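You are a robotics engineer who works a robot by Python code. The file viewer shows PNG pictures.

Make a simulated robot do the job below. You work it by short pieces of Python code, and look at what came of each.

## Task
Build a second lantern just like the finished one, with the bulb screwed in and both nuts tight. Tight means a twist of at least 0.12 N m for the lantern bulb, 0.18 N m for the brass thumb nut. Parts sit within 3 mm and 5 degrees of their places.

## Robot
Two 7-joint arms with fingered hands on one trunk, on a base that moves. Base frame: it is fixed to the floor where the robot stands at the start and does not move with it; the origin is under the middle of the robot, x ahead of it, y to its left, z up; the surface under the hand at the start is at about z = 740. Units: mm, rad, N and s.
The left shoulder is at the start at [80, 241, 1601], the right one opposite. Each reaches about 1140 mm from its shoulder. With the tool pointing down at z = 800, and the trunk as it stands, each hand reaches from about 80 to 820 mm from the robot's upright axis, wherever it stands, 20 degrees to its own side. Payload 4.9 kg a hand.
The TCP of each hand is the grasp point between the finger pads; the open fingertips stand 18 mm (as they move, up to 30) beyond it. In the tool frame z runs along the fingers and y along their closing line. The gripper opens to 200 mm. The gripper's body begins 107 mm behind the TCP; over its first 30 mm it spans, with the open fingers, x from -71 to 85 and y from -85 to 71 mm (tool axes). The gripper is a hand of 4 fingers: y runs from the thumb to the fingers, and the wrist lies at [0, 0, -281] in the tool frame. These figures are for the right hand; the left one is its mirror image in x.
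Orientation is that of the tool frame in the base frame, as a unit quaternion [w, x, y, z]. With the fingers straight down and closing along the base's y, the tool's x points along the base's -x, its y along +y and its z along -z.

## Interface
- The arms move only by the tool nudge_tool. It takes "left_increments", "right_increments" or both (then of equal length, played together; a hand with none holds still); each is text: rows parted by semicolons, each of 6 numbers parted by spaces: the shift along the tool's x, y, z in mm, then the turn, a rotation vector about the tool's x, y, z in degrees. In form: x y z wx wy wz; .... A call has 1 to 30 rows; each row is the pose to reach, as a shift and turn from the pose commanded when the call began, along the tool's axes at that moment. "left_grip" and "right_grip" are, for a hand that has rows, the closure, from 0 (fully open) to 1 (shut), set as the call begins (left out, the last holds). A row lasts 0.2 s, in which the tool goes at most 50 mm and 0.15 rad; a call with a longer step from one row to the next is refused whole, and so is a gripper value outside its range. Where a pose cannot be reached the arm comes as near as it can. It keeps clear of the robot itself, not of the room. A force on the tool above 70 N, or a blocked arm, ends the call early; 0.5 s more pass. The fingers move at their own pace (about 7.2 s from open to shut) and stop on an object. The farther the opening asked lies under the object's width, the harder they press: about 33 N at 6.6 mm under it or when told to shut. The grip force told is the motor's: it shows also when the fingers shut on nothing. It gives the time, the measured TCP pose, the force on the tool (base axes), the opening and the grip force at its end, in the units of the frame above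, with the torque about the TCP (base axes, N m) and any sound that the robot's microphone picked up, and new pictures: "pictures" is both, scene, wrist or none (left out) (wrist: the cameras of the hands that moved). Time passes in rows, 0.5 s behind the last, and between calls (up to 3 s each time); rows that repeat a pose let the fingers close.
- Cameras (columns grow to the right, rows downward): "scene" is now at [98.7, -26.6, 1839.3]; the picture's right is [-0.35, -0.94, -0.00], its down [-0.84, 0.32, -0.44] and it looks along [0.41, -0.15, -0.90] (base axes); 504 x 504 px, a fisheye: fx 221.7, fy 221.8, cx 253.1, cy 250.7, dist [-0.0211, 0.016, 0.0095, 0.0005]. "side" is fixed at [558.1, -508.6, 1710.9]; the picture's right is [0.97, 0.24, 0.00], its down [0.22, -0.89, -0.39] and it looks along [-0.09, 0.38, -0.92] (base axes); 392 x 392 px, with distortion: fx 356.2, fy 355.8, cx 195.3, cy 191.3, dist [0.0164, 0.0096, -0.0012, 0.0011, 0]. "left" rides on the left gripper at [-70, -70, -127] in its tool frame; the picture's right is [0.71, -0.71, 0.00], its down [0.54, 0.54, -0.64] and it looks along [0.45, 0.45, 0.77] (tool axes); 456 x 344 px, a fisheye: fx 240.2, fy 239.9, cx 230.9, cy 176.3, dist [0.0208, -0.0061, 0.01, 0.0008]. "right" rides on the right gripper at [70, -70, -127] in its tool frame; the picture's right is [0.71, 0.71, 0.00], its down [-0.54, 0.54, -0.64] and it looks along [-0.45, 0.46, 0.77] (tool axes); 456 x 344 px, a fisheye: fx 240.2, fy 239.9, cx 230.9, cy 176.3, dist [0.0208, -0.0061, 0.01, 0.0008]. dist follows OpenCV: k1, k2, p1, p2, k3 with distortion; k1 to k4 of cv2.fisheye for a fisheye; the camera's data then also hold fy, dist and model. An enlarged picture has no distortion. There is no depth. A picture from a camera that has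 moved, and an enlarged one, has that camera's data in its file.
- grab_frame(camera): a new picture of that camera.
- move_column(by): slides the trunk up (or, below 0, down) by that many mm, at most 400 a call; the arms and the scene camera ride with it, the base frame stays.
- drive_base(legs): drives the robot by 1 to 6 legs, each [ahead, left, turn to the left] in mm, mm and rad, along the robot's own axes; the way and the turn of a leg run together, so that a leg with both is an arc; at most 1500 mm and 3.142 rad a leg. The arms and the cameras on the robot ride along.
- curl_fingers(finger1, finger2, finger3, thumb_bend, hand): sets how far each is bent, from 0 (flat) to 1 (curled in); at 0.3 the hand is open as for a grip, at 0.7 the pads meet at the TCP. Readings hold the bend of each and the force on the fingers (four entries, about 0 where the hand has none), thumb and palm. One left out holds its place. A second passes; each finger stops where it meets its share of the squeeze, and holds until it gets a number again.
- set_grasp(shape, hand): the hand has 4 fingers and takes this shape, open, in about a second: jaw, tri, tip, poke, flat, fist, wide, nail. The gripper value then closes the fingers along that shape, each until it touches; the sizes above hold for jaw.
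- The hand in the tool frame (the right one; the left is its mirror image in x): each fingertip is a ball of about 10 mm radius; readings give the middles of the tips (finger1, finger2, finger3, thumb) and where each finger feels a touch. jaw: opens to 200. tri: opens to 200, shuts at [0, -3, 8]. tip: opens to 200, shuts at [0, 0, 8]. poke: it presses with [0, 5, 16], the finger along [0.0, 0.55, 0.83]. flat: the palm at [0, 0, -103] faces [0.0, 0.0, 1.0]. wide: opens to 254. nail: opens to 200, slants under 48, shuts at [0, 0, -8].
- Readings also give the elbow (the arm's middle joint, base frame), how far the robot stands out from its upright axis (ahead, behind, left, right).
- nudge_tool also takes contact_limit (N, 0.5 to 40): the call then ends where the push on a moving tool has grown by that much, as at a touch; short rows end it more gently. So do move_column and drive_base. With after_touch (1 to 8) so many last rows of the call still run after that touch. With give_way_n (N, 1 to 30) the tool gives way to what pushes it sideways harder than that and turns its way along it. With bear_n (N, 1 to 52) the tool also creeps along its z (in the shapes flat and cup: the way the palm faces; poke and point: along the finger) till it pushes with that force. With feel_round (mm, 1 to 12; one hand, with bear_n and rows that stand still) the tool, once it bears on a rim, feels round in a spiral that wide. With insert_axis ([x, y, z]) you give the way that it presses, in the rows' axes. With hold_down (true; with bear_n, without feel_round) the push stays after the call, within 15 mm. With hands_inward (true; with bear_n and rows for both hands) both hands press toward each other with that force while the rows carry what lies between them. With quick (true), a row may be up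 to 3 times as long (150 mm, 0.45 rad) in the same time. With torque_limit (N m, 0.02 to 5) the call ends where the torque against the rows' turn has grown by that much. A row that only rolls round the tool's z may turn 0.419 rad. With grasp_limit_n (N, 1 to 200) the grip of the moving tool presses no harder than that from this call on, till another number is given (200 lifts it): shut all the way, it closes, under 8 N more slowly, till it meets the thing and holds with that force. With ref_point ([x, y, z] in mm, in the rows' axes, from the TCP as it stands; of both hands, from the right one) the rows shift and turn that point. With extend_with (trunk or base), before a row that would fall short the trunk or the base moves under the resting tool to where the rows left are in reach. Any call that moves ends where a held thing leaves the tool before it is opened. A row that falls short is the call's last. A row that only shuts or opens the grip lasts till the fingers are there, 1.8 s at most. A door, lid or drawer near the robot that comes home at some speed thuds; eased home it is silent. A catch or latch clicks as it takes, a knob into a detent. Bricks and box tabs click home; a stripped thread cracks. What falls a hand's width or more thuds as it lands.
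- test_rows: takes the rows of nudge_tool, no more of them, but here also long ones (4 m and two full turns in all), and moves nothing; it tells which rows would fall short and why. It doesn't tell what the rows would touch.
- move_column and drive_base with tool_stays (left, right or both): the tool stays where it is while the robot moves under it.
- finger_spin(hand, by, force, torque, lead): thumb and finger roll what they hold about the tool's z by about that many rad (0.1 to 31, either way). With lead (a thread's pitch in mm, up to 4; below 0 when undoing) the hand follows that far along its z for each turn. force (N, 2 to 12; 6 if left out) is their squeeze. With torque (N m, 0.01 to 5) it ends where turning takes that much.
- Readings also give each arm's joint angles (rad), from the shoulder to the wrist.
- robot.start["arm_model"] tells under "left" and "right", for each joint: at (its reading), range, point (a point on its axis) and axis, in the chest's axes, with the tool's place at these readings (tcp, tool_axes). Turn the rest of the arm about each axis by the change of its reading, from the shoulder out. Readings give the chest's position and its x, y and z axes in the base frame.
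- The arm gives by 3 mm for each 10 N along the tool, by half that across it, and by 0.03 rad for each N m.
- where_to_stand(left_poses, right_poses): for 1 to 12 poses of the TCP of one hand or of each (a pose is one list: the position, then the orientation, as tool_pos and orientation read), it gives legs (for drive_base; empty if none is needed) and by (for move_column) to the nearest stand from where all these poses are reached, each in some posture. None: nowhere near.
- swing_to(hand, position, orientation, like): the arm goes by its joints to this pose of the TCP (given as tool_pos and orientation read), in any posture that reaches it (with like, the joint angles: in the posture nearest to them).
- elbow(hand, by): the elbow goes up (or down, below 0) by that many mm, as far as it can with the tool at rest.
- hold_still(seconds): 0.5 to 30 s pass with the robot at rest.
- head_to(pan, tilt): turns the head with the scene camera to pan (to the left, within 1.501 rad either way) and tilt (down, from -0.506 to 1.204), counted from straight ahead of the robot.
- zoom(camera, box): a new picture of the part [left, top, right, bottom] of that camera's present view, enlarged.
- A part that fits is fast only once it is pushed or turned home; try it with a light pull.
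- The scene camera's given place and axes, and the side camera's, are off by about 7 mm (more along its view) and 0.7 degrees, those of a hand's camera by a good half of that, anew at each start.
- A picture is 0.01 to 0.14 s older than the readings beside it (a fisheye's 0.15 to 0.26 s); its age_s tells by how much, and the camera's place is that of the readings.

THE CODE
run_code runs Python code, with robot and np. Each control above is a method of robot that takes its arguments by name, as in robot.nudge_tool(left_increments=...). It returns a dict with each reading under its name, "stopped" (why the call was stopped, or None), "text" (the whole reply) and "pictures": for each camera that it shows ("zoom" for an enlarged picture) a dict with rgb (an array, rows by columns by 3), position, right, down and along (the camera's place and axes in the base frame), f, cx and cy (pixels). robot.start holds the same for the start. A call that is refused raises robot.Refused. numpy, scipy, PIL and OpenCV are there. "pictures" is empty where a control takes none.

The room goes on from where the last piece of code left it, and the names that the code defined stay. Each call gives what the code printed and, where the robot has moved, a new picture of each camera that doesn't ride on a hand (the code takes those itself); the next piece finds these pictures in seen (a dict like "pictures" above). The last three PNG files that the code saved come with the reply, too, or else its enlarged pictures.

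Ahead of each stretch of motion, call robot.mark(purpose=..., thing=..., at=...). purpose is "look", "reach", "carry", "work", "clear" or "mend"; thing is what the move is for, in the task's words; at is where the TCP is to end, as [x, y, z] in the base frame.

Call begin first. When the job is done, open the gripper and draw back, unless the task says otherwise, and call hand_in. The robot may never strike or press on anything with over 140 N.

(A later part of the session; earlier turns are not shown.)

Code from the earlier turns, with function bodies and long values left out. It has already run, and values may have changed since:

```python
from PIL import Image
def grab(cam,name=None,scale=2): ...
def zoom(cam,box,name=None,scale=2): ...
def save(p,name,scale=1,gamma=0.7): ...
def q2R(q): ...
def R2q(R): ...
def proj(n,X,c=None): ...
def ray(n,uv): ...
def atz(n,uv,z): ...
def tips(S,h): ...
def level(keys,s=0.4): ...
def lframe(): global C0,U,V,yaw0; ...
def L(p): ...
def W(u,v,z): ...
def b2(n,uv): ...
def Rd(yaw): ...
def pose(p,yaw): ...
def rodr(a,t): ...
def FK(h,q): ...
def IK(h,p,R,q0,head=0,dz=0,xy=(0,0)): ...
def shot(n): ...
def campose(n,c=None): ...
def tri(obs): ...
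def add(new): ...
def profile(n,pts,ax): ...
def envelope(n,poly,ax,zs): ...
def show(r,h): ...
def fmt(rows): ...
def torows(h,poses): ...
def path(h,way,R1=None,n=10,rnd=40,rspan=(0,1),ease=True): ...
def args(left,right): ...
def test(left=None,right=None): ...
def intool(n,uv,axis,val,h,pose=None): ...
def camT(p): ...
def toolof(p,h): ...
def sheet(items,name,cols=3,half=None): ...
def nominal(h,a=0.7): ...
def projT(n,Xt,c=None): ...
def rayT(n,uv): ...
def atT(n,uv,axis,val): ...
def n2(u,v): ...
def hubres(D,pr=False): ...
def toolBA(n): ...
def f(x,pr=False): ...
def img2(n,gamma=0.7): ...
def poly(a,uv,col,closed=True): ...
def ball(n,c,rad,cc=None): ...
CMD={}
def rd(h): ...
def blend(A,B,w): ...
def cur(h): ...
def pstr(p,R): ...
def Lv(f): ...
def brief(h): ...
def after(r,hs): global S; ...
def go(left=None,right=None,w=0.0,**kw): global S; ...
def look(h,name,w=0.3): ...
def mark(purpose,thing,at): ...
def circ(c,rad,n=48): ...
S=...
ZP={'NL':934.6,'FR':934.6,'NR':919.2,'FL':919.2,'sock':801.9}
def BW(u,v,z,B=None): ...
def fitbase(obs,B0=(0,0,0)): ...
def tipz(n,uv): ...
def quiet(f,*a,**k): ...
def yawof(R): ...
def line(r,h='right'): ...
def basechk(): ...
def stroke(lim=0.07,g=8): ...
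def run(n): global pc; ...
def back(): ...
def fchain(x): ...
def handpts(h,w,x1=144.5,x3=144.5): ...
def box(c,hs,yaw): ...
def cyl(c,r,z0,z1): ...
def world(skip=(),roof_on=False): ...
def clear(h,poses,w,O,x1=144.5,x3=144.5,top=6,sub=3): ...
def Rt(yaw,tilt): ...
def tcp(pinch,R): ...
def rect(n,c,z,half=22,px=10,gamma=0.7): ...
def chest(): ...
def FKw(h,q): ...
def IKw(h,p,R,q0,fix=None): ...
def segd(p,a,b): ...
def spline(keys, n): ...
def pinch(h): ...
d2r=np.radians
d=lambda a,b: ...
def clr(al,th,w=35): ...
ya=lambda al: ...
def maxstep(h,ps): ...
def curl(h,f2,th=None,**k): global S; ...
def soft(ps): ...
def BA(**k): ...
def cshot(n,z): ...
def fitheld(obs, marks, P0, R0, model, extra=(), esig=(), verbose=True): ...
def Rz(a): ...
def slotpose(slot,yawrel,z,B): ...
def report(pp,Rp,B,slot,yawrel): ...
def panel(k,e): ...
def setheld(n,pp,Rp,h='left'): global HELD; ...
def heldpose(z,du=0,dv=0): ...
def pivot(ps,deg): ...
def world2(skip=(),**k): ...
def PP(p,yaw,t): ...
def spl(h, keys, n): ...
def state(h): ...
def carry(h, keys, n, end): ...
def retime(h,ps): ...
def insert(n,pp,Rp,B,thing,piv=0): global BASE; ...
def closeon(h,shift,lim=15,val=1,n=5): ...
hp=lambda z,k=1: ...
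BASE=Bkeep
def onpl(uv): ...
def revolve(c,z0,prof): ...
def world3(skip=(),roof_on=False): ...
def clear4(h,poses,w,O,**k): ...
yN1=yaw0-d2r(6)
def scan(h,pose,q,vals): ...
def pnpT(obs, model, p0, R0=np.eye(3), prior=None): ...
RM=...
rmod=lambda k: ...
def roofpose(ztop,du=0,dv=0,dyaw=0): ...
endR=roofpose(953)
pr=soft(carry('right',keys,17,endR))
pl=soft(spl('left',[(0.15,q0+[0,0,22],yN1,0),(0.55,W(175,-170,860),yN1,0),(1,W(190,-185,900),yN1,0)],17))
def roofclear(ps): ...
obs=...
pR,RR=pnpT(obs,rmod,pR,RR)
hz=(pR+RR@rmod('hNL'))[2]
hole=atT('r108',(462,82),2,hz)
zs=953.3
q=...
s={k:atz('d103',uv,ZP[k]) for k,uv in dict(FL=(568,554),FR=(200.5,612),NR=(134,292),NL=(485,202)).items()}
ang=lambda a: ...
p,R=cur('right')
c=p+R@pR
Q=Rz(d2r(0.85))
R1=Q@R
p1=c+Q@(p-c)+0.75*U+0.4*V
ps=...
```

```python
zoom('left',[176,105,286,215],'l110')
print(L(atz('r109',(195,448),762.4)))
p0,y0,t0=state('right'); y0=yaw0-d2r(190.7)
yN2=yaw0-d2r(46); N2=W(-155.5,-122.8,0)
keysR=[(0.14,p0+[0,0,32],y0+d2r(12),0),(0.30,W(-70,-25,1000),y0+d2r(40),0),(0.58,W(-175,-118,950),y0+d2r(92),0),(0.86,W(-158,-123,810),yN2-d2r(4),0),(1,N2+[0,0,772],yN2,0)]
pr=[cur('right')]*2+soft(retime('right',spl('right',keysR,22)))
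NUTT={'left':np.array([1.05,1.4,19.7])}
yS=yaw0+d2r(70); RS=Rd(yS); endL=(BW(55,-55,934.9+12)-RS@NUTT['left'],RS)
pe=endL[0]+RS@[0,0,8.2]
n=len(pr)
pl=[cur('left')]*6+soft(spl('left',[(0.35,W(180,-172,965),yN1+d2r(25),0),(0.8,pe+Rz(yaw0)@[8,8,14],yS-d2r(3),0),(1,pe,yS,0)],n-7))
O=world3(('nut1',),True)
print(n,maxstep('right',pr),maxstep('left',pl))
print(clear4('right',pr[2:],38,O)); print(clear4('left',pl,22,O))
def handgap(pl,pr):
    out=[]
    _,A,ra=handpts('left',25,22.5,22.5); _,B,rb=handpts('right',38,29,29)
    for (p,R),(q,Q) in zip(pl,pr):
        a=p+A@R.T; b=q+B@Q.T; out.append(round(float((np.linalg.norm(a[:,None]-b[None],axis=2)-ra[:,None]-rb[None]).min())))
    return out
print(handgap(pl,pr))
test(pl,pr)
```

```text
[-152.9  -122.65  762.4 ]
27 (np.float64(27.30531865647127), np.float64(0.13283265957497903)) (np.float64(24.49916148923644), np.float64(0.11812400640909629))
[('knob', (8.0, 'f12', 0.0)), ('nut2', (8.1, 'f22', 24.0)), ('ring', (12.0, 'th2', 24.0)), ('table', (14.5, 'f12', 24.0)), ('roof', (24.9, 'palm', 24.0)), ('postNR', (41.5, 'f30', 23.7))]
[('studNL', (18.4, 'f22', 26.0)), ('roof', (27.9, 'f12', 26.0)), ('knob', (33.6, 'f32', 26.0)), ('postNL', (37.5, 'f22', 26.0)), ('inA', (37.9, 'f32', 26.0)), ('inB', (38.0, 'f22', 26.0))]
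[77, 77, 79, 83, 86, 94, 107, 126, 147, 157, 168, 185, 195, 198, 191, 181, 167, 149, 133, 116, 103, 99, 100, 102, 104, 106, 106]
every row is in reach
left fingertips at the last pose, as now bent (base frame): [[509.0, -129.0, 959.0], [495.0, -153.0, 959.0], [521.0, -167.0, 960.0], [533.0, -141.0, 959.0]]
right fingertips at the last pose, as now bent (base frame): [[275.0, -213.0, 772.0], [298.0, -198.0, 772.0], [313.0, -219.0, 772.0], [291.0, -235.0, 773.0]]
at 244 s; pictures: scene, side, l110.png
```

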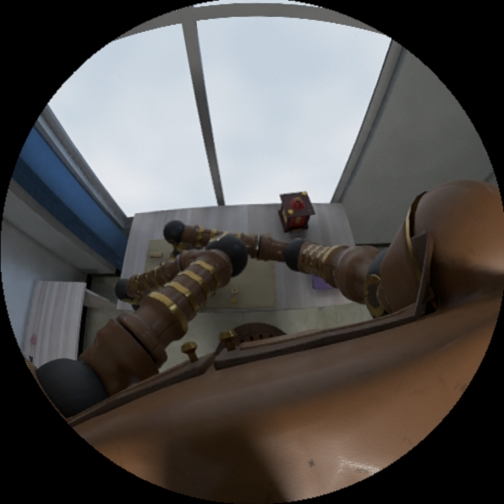

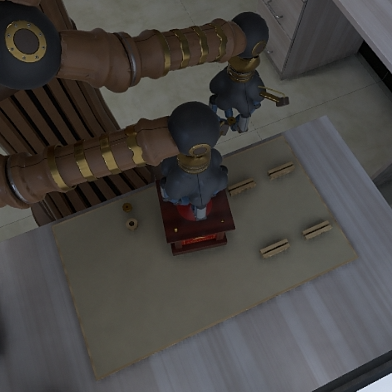

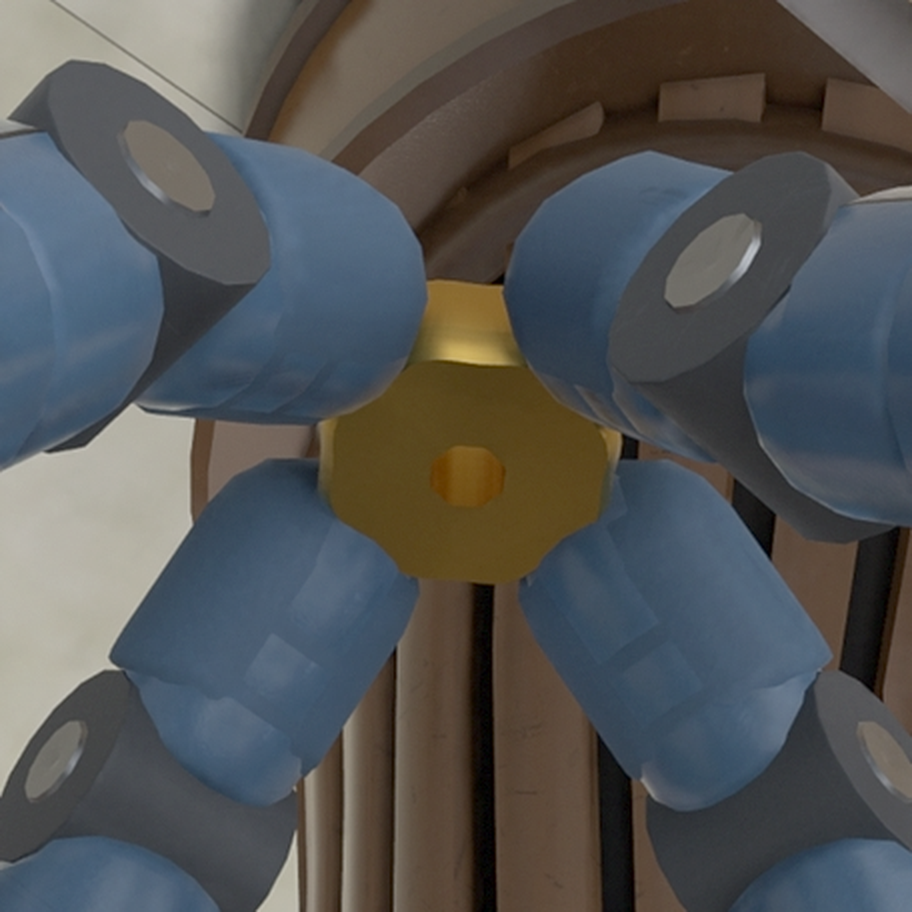

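```python
mark('carry','brass thumb nut',endL[0])
go(left=pl,right=pr,right_grip=0.81)
print(L(S['left_elbow']),L(S['right_elbow']),[(k,S[k]) for k in S if 'allow' in k]); print(S['left_fingertips'])
zoom('left',[176,95,286,205],'l111')
zoom('right',[176,105,286,215],'r111')
zoom('side',[150,140,250,240],'d111')
```

```text
t 252.0 stopped None
left read L [ 64.57 -43.51 968.4 ] yaw 69.97 lean [-0.11  0.03] | cmd L [ 65.28 -44.66 966.6 ] yaw 70.00 lean [0. 0.]
   F [-0.18  0.24 -0.4 ] M [-0.01  0.    0.04] w 20.6 gf 11.8 [8.2, 12.7, 10.3, 0.0, 9.2, 0.0] tips [0.0, 20.4, 7.6] [1.4, -18.5, 8.7] q [-1.13  1.26  2.21  1.94 -1.   -1.14  3.  ]
right read L [-156.17 -123.82  780.  ] yaw -46.04 lean [0. 0.] | cmd L [-155.5 -122.8  780.2] yaw -46.00 lean [0. 0.]
   F [ 0.06 -0.08 -0.1 ] M [-0.   -0.01  0.01] w 38.4 gf 0.2 [0.1, 0.0, 0.0, 0.0, 0.0, 0.0] tips [-0.8, 28.0, 7.7] [-0.4, -27.9, 8.8] q [ 0.5   0.84 -2.31  1.63  0.66 -1.09 -0.35]
  * left_touch [[-12.4, 0.1, 8.2], [-0.5, 13.5, 7.6], [13.8, 1.6, 7.2], [2.2, -11.5, 8.5]]
[-284.85 -161.37 1440.6 ] [-488.72  -10.02 1279.6 ] [("left joints allow a turn about the tool's z of", [6.283, -0.349]), ("right joints allow a turn about the tool's z of", [4.189, -2.967])]
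[[-18.8, 0.5, 8.1], [0.0, 20.4, 7.6], [21.0, -0.5, 7.3], [1.4, -18.5, 8.7]]
at 252 s; pictures: scene, side, l111.png, r111.png, d111.png
```

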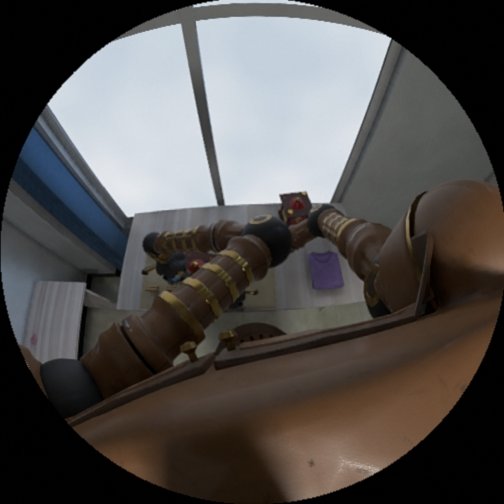

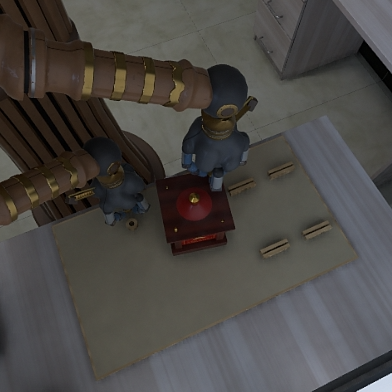

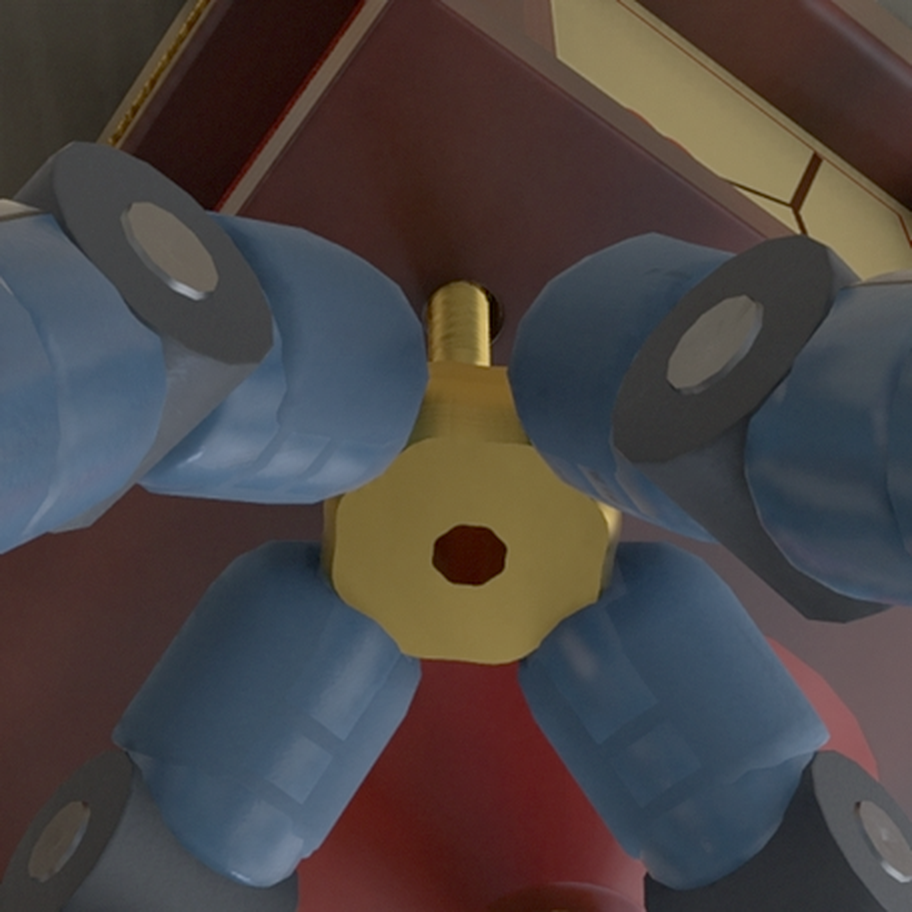

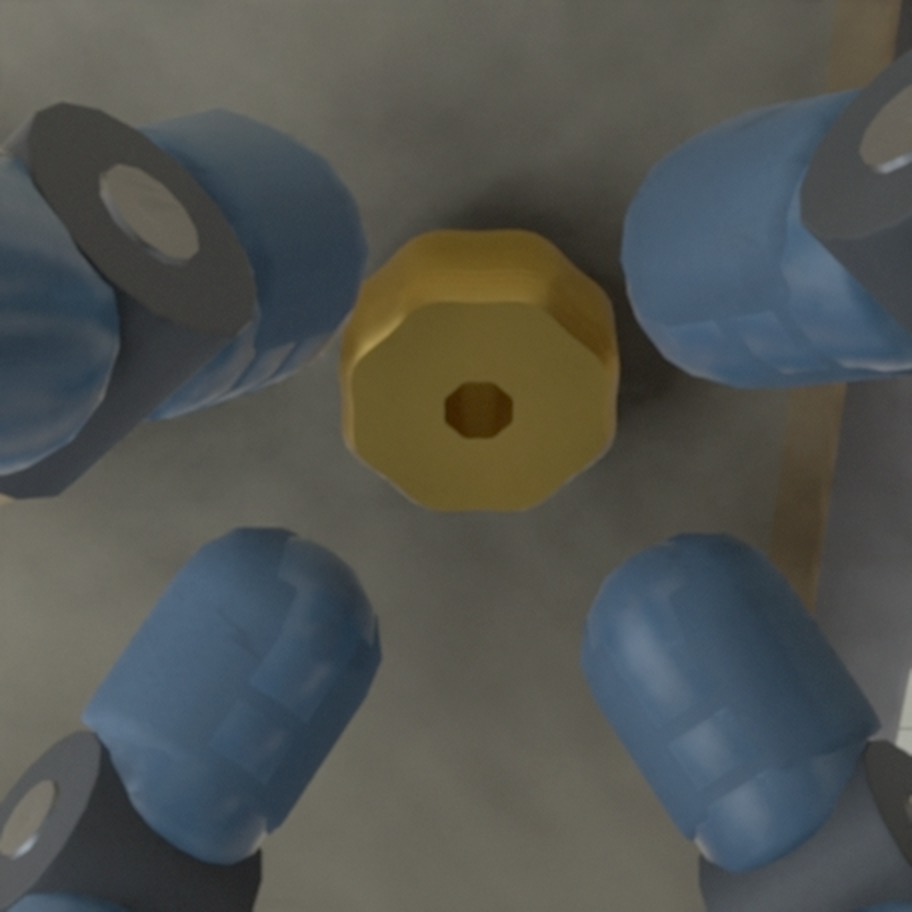

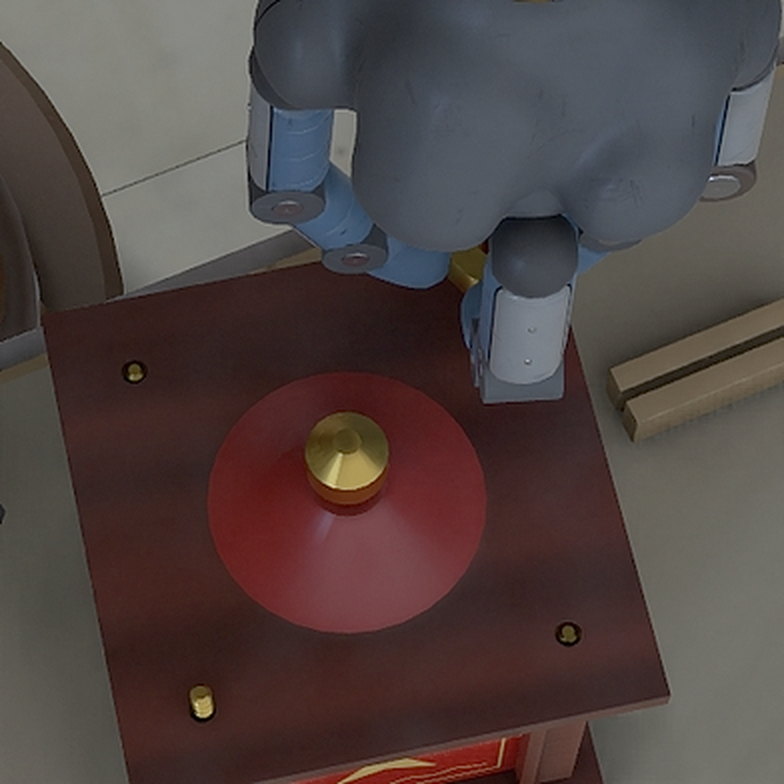

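```python
zoom('left',[120,60,340,280],'l112')
print('nut1 top',[np.round(atT('l111',(470,555),2,z),2) for z in (4.5,5.2,6)])
print('hole',[np.round(atT('l111',(465,316),2,z),2) for z in (45,46,47)])
print('stud base',[np.round(atT('l111',(459,310),2,z),2) for z in (45,46,47)])
print('nut2 top',[np.round(atT('r111',(479,410),2,z),2) for z in (17,18,19,20)])
print('w1',np.linalg.norm(atT('l111',(335,548),2,5.2)-atT('l111',(605,555),2,5.2)),'w1 before',np.linalg.norm(atT('l105',(333,385),2,16.5)-atT('l105',(591,385),2,16.5)),'w2',np.linalg.norm(atT('r111',(353,410),2,18)-atT('r111',(607,410),2,18)))
```

```text
nut1 top [array([0.26, 0.61, 4.5 ]), array([0.63, 0.98, 5.2 ]), array([1.06, 1.39, 6.  ])]
hole [array([-0.03,  0.55, 45.  ]), array([ 0.38,  0.94, 46.  ]), array([ 0.78,  1.34, 47.  ])]
stud base [array([-0.95,  0.49, 45.  ]), array([-0.55,  0.88, 46.  ]), array([-0.15,  1.28, 47.  ])]
nut2 top [array([-0.38,  0.77, 17.  ]), array([-0.86,  1.26, 18.  ]), array([-1.34,  1.76, 19.  ]), array([-1.82,  2.26, 20.  ])]
w1 23.2765849841234 w1 before 23.135592141245215 w2 23.737150266136464
at 252 s; pictures: l112.png
```

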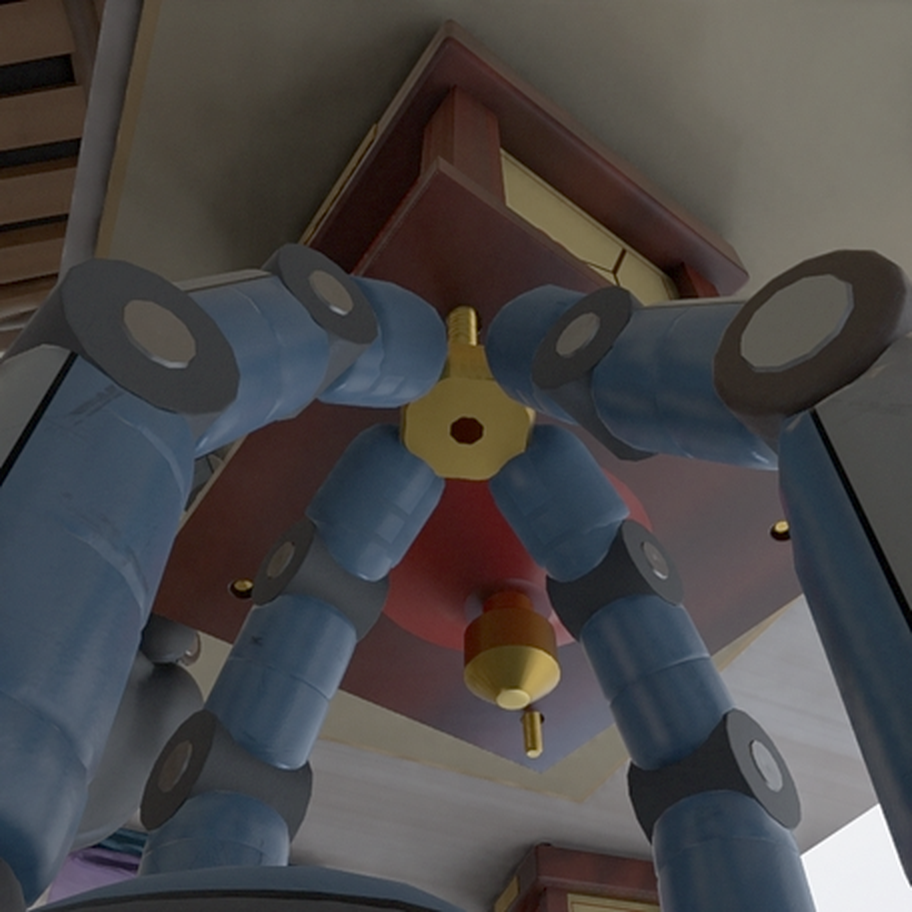

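```python
p,R=cur('left'); Rb=Rz(yaw0+BASE[2])
obs=[('l112',k,uv) for k,uv in dict(cNL=(440,163),hNR=(243,589),hFL=(782,531),hFR=(534,718),cFR=(542,772),knob=(513,699)).items()]+[('l111','hNL',(465,316))]
pq,Rq=pnpT(obs,rmod,R.T@(BW(0,0,921)-p),R.T@Rb)
hN=pq+Rq@rmod('hNL'); print('hole in tool',hN,'stud base',atT('l111',(459,310),2,hN[2]))
```

```text
res [-1.1  5.9 -0.6 -0.3  2.9 -1.2 -2.   0.2 -0.8  0.7  0.2  0.8  0.4 -3.1] 
 p [62.77 46.96 46.16] rot deg [ 0.09  0.07 -0.04]
hole in tool [ 0.22  0.73 46.16] stud base [-0.49  0.95 46.16]
at 252 s; pictures: none, as the robot has not moved
```

```python
p,R=cur('left')
ps=[(p+R@[-0.8,0,3],R)]+[(p+R@[-1.2,0,d],R) for d in (6,8.5,10.5,12,13,14,15,16,17,18,19,20,21,22,23)]
mark('carry','brass thumb nut',ps[7][0])
go(left=ps,contact_limit=3)
print(S['left_fingertips'])
zoom('left',[176,95,286,205],'l113')
zoom('left',[120,60,340,280],'l114')
zoom('side',[150,140,250,240],'d113')
```

```text
t 255.8 stopped stopped in row 16 (left hand): the force on the tool changed by as much as was asked; the commanded pose now lies on the row's line, as far along as the tool got
left read L [ 64.27 -45.25 946.1 ] yaw 69.97 lean [ 0.11 -0.03] | cmd L [ 64.27 -45.25 946.1 ] yaw 69.97 lean [ 0.11 -0.03]
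   F [ 2.98 -0.11 -0.4 ] M [-0.01  0.11 -0.02] w 19.1 gf 12.5 [9.6, 12.3, 9.8, 0.0, 10.7, 0.0] tips [0.0, 20.4, 7.6] [-0.1, -17.8, 9.5] q [-1.12  1.24  2.24  1.9  -0.98 -1.1   3.  ]
  * left_touch [[-12.0, -0.2, 7.6], [-0.3, 14.2, 8.0], [13.7, 1.7, 6.6], [2.0, -11.9, 9.1]]
  * stopped in row 16 (left hand) the force on the tool changed by as much as was asked; the commanded pose now lies on the row's line, as far along as the tool got
[[-18.8, 0.5, 8.1], [0.0, 20.4, 7.6], [21.0, -0.5, 7.3], [-0.1, -17.8, 9.5]]
at 256 s; pictures: scene, side, l113.png, l114.png, d113.png
```

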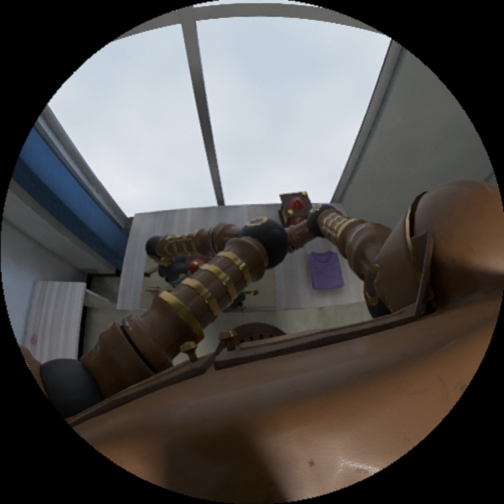

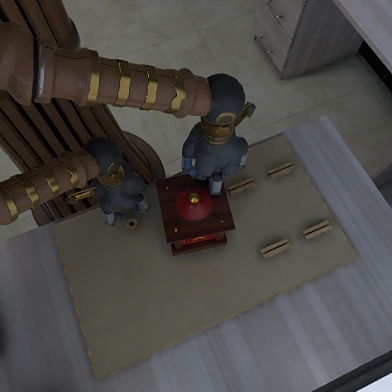

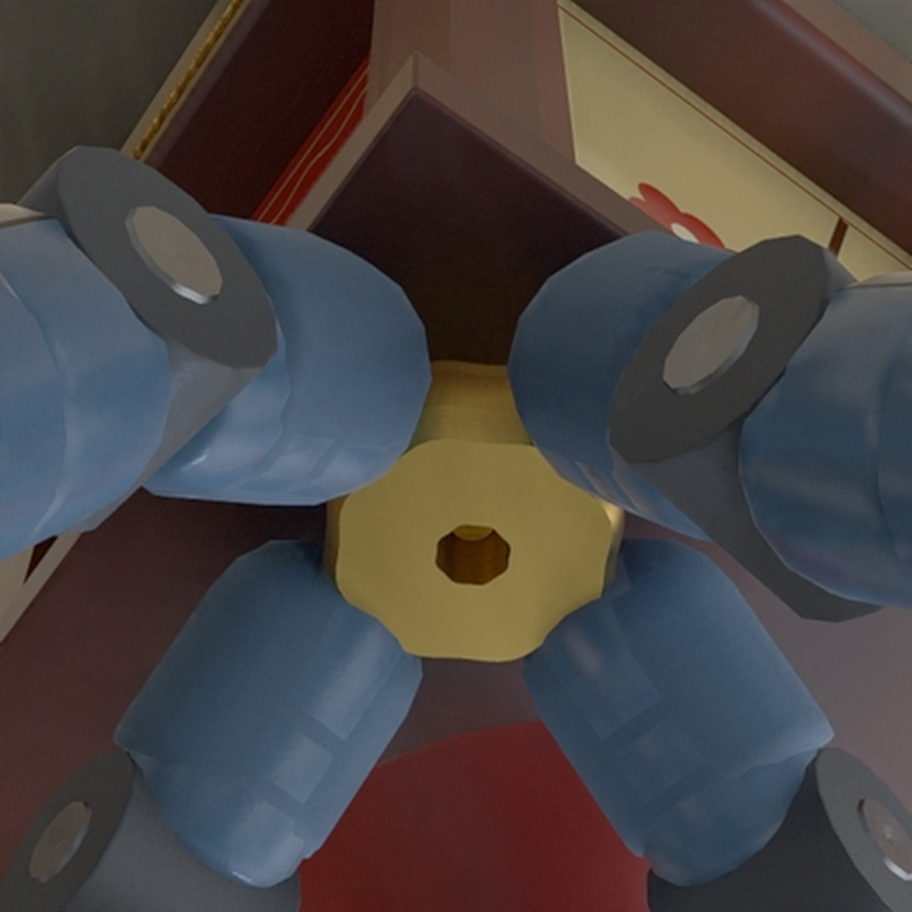

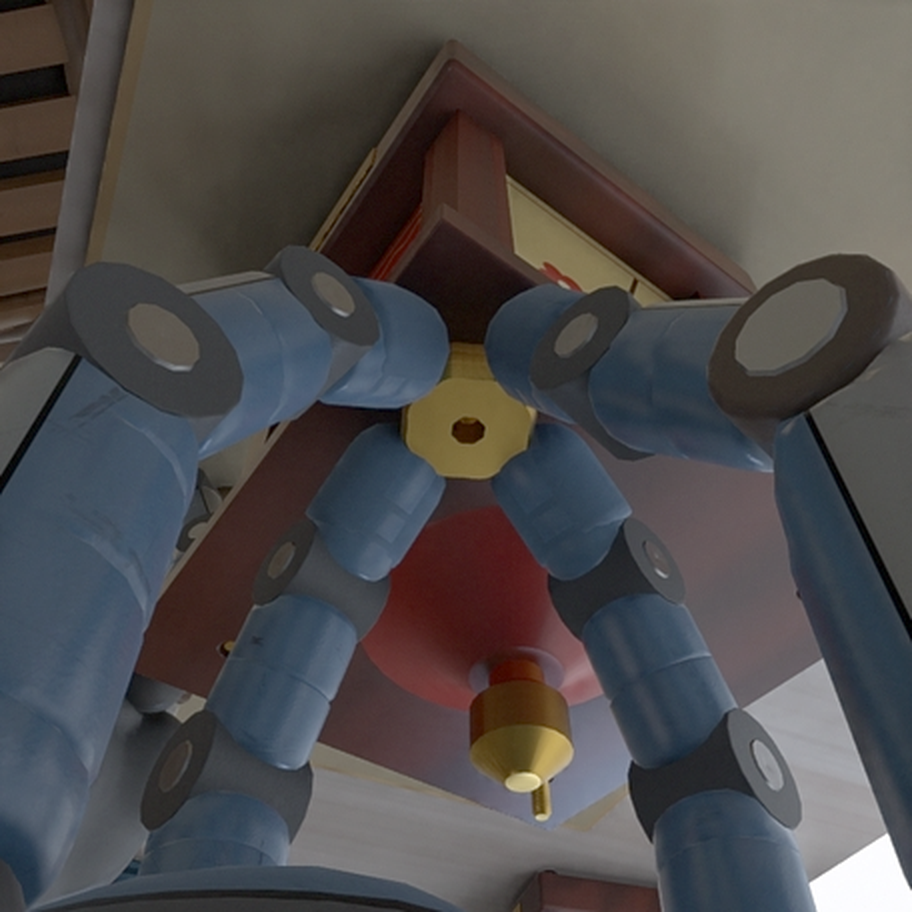

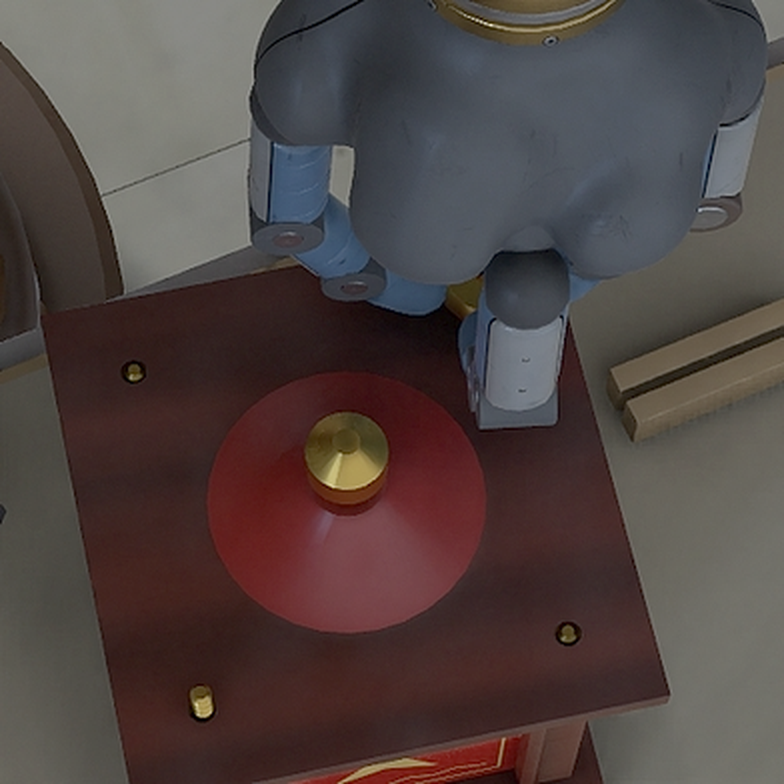

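```python
def rollrows(deg,n,shift=(0,0,0),first=4.0):
    t=np.arange(1,n+1)/n; s=0.45*t+0.55*(3*t**2-2*t**3); a=np.sign(deg)*first+(deg-np.sign(deg)*first)*np.r_[0,s]
    return [np.r_[shift,0,0,x] for x in a]
def rows(h,rs,**kw):
    r=robot.nudge_tool(**{h+'_increments':fmt(rs)},**kw); global S; S=r; CMD[h]=rd(h); after(r,[h]); print('   tips',S[h+'_fingertips']); return r
p,R=cur('left'); sh=R.T@(0.6*U); sh[2]=0
rs=rollrows(315,20,sh); print(np.diff([r[5] for r in rs]).max())
print(robot.test_rows(left_increments=fmt(rs))['text'])
mark('work','brass thumb nut',p-[0,0,2])
rows('left',rs,ref_point=[0.95,0.85,0],bear_n=3,torque_limit=0.13)
zoom('left',[176,95,286,205],'l115')
zoom('left',[120,60,340,280],'l116')
zoom('side',[150,140,250,240],'d115')
```

```text
19.783487500000035
every row is in reach
left fingertips at the last pose, as now bent (base frame): [[499.0, -137.0, 938.0], [506.0, -164.0, 938.0], [534.0, -155.0, 939.0], [524.0, -129.0, 936.0]]
t 261.1 stopped None
left read L [ 65.2 -46.3 944. ] yaw 114.69 lean [-0.39 -0.13] | cmd L [ 65.2 -46.3 944. ] yaw 114.69 lean [-0.39 -0.13]
   F [-2.27 -0.98  1.9 ] M [ 0.05 -0.03  0.07] w 21.1 gf 11.8 [11.0, 13.7, 11.0, 0.0, 9.4, 0.0] tips [0.0, 20.4, 7.6] [0.1, -18.3, 8.6] q [-1.88  0.2   1.89  1.9  -0.19 -1.83 -1.52]
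  * left_touch [[-12.4, 0.0, 7.8], [0.1, 14.0, 8.0], [14.3, 2.1, 7.2], [1.8, -12.2, 8.3]]
   tips [[-18.8, 0.5, 8.1], [0.0, 20.4, 7.6], [21.0, -0.5, 7.3], [0.1, -18.3, 8.6]]
at 261 s; pictures: scene, side, l115.png, l116.png, d115.png
```

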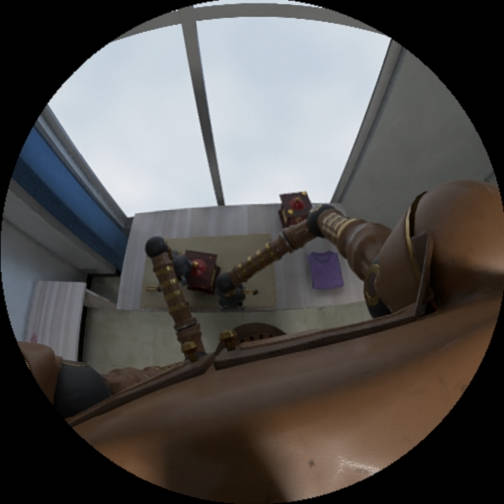

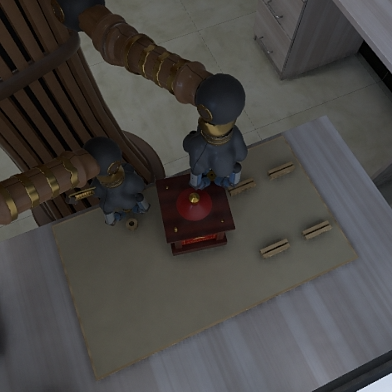

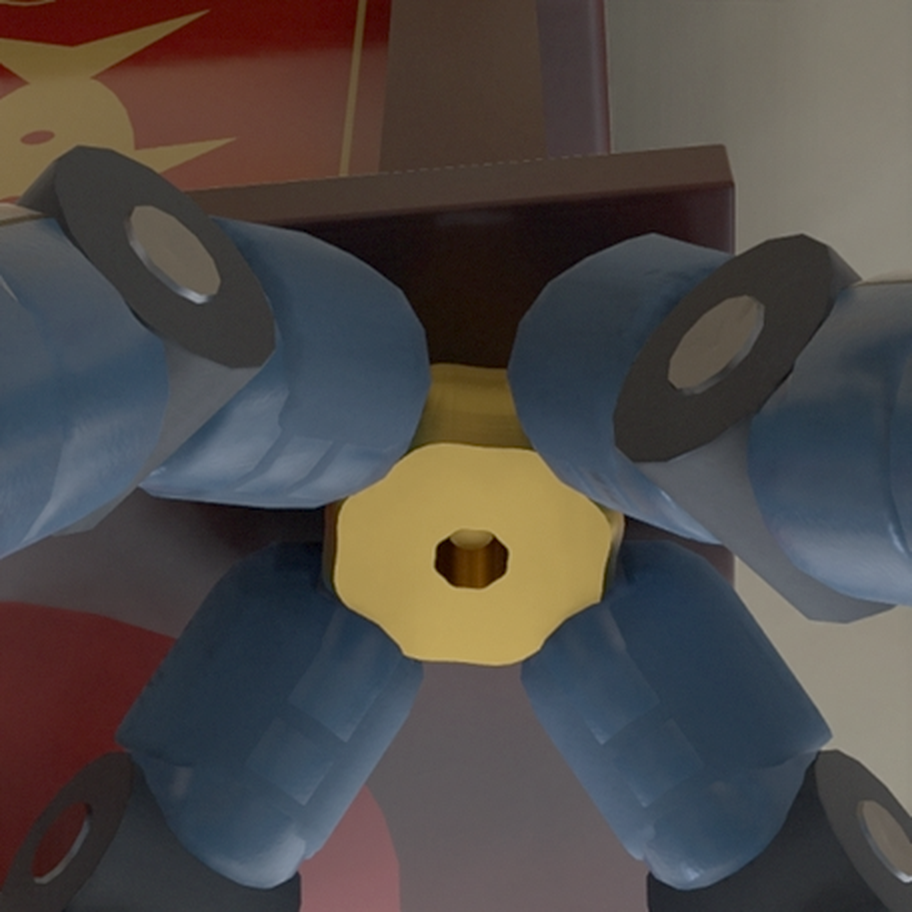

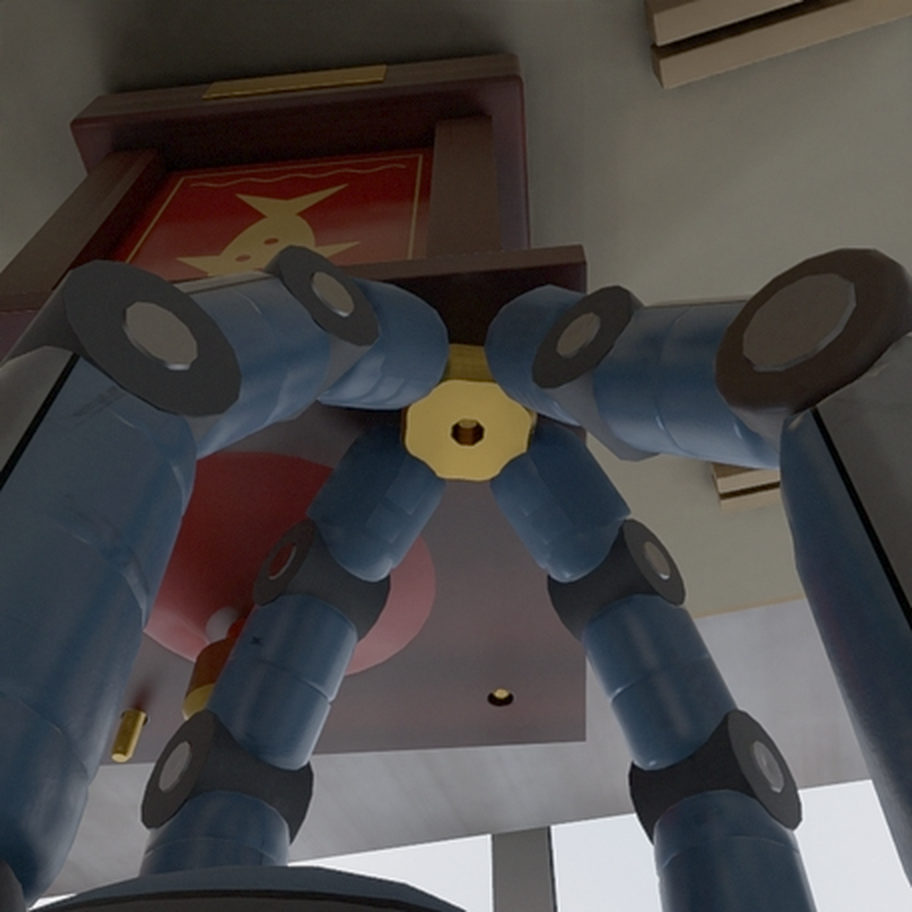

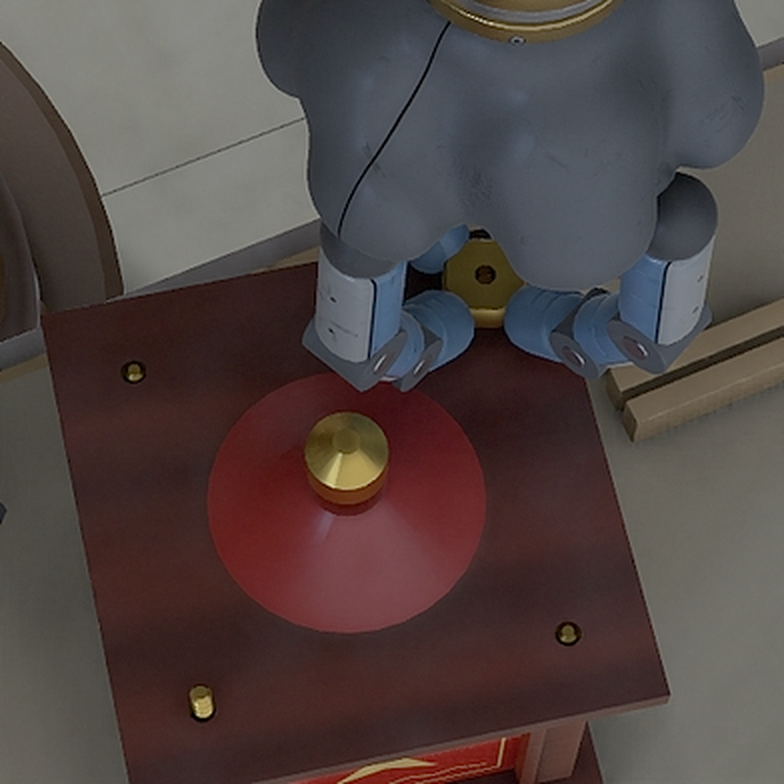

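```python
p,R=cur('left'); Rb=Rz(yaw0+BASE[2])
RM['sFR']=(-55,-55,14)
R0=Rd(yS)
obs=[('l114',k,uv) for k,uv in dict(cNL=(442,221),knob=(523,781),sFR=(542,818)).items()]+[('l113','cNL',(416,88))]
pq,Rq=pnpT(obs,rmod,R0.T@(BW(0,0,921)-p),R0.T@Rb,prior=[0.001,0.001,0.01]); print('hole',pq+Rq@rmod('hNL'))
obs=[('l116',k,uv) for k,uv in dict(cNL=(587,263),hFL=(500,697),cFL=(585,741),sFR=(121,758),hFR=(134,719)).items()]+[('l115','cNL',(735,181))]
pq,Rq=pnpT(obs,rmod,R.T@(BW(0,0,921)-p),R.T@Rb,prior=[0.003,0.003,0.01]); print('hole',pq+Rq@rmod('hNL'))
print('nut top',atT('l113',(473,555),2,5.2),atT('l115',(472,560),2,5.2))
a=np.hstack([np.asarray(Image.open(n+'.png'))[495:625,405:540] for n in ('l113','l115')]); Image.fromarray(a).resize((1080,520),Image.LANCZOS).save('cmp.png')
t,d=ray('d115',(486,274)); s=BW(55,-55,0)
for z in (936,938,940,942): print(z,Lv(atz('d115',(486,274),z)-atz('d103',(485,202),934.9)))
print([(k,S[k]) for k in S if 'allow' in k])
```

```text
res [ 0.3 -1.6 -0.6  1.1  0.4 -1.4 -0.   0.7 -0.3  0.2 -0.1] 
 p [64.6  47.42 25.17] rot deg [-0.02  0.01 -0.06]
hole [ 2.03  1.21 25.2 ]
res [-0.4 -1.5  1.1  0.5  0.8 -0.  -0.8  1.   0.5 -1.6 -0.3  0.7 -0.3 -0.4  6.3] 
 p [ 8.86 79.09 24.44] rot deg [-0.05 -0.07  3.63]
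hole [ 1.84  1.63 24.15]
nut top [0.81 0.79 5.2 ] [1.13 1.23 5.2 ]
936 [ 0.98 -1.51  1.1 ]
938 [ 0.5  -0.69  3.1 ]
940 [0.02 0.13 5.1 ]
942 [-0.45  0.96  7.1 ]
[("left joints allow a turn about the tool's z of", [1.396, -5.76])]
at 261 s; pictures: cmp.png
```

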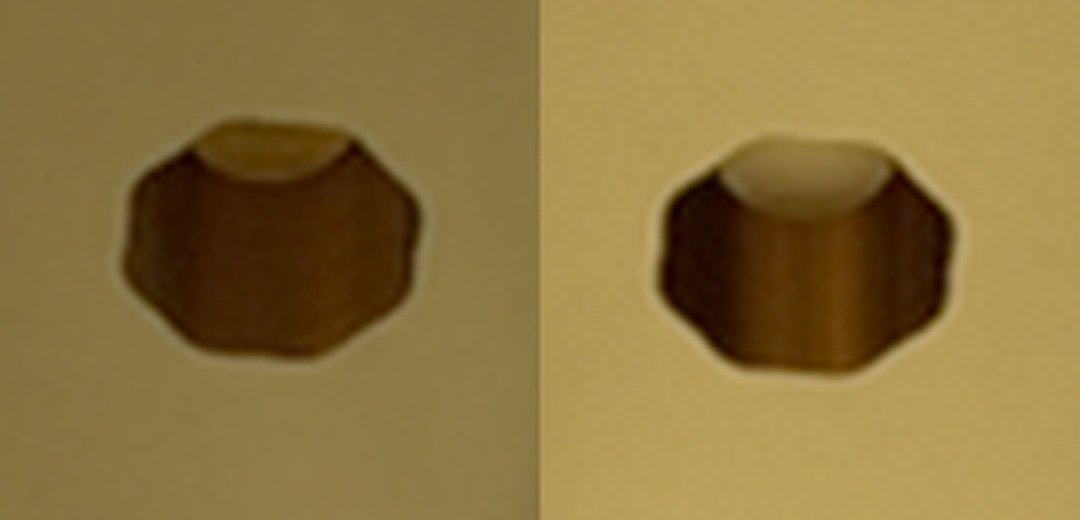

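```python
REF={'left':[1.0,1.0,0]}
def relax(h,k=0.18):
    p,R=cur(h); f=np.array(S[h+'_force'],float); f[2]=0; sh=R.T@(k*f); sh[2]=0; return sh
def back(h,deg=315,n=16,up=2.5,dz=0,g=0.82):
    t=np.arange(1,n+1)/n; s=0.7*t+0.3*(3*t**2-2*t**3)
    rs=[np.zeros(6),np.r_[0,0,-up,0,0,-7]]+[np.r_[0,0,-up,0,0,-7-(deg-14)*k] for k in s]+[np.r_[0,0,dz,0,0,-deg]]
    return rows(h,rs,ref_point=REF[h],**{h+'_grip':g})
def stroke(h,deg=315,n=19,lim=12,tl=0.13,bear=3):
    rs=[np.zeros(6)]+rollrows(deg,n)
    return rows(h,rs,ref_point=REF[h],bear_n=bear,torque_limit=tl,grasp_limit_n=lim,**{h+'_grip':0.93})
rows('left',rollrows(70,5,relax('left')),ref_point=REF['left'],bear_n=3,torque_limit=0.13)
if not S['stopped']:
    back('left')
    zoom('left',[176,95,286,205],'l117')
zoom('side',[150,140,250,240],'d117')
```

```text
t 262.9 stopped None
left read L [ 65.73 -45.52 943.9 ] yaw 44.70 lean [-0.11  0.12] | cmd L [ 65.73 -45.52 943.9 ] yaw 44.70 lean [-0.11  0.12]
   F [-0.17 -0.76  2.1 ] M [0.   0.03 0.03] w 21.1 gf 12.0 [10.5, 13.7, 11.4, 0.1, 9.2, 0.0] tips [0.0, 20.4, 7.6] [0.1, -18.3, 8.6] q [-1.89  0.2   1.89  1.89 -0.19 -1.82 -2.73]
  * left_touch [[-11.9, 0.2, 7.1], [-0.7, 13.8, 7.5], [14.3, 2.8, 6.7], [1.8, -11.8, 7.9]]
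   tips [[-18.8, 0.5, 8.1], [0.0, 20.4, 7.6], [21.0, -0.5, 7.3], [0.1, -18.3, 8.6]]
t 267.9 stopped None
left read L [ 63.45 -43.36 943.  ] yaw 0.02 lean [-0.07  0.22] | cmd L [ 63.45 -43.36 943.  ] yaw 0.02 lean [-0.07  0.22]
   F [-0.18 -0.26  0.  ] M [ 0.03 -0.02  0.02] w 35.5 gf 0.0 [0.0, 0.0, 0.1, 0.0, 0.0, 0.0] tips [0.6, 27.8, 7.7] [0.1, -27.7, 7.8] q [-0.99  1.38  2.35  1.89 -1.04 -0.94  1.67]
   tips [[-27.5, 0.1, 8.5], [0.6, 27.8, 7.7], [28.1, 0.5, 7.6], [0.1, -27.7, 7.8]]
at 268 s; pictures: scene, side, l117.png, d117.png
```

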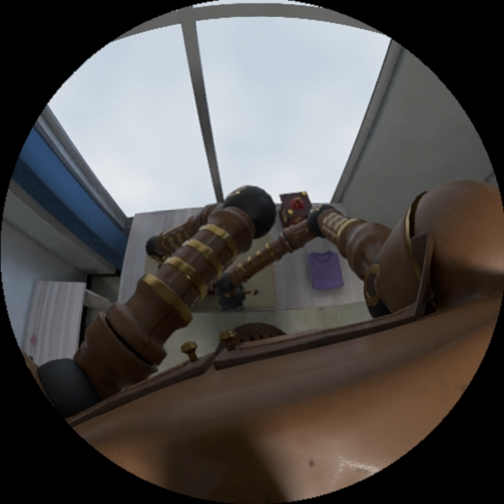

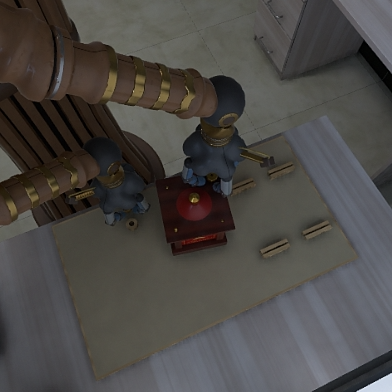

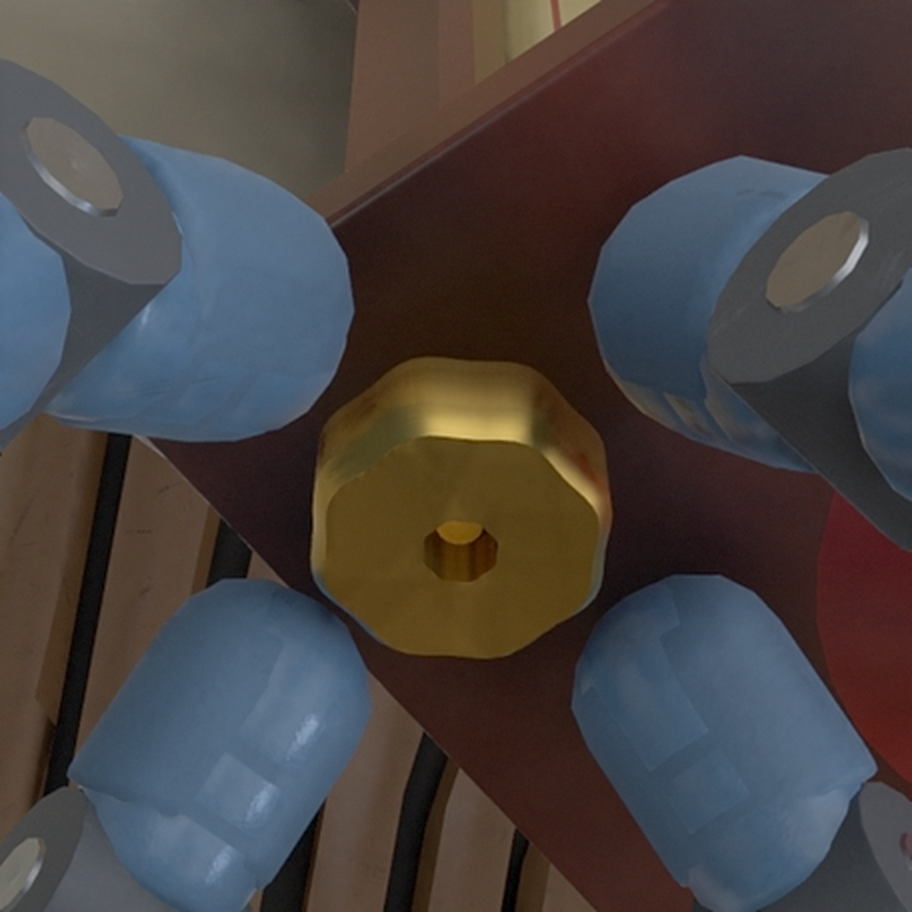

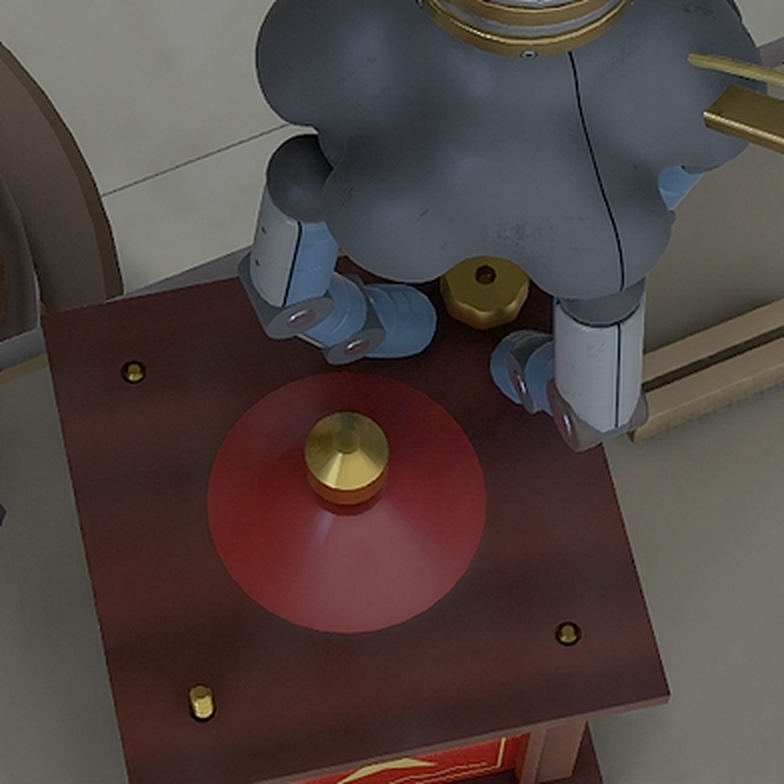

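```python
def stroke(h,deg=315,n=19,lim=12,tl=0.13,bear=3,shift=(0,0,0)):
    rs=[np.r_[shift,0,0,0]]*3+rollrows(deg,n,shift)
    return rows(h,rs,ref_point=REF[h],bear_n=bear,torque_limit=tl,grasp_limit_n=lim,**{h+'_grip':0.93})
stroke('left',shift=(-0.4,0.4,0))
zoom('left',[176,95,286,205],'l118')
zoom('side',[150,140,250,240],'d118')
```

```text
t 275.0 stopped None
left read L [ 65.28 -44.1  941.9 ] yaw 44.70 lean [-0.21  0.36] | cmd L [ 65.28 -44.1  941.9 ] yaw 44.70 lean [-0.21  0.36]
   F [-2.68  0.21  1.5 ] M [-0.04 -0.05  0.04] w 20.8 gf 11.9 [10.9, 11.5, 11.8, 0.0, 9.3, 0.0] tips [0.8, 21.0, 8.5] [0.1, -17.7, 8.1] q [-1.89  0.21  1.9   1.89 -0.19 -1.81 -2.74]
  * left_touch [[-11.8, -0.7, 7.5], [-1.1, 14.0, 7.6], [12.5, 2.2, 8.6], [1.3, -11.5, 7.1]]
   tips [[-19.4, -0.4, 7.6], [0.8, 21.0, 8.5], [18.8, -0.3, 7.9], [0.1, -17.7, 8.1]]
at 275 s; pictures: scene, side, l118.png, d118.png
```

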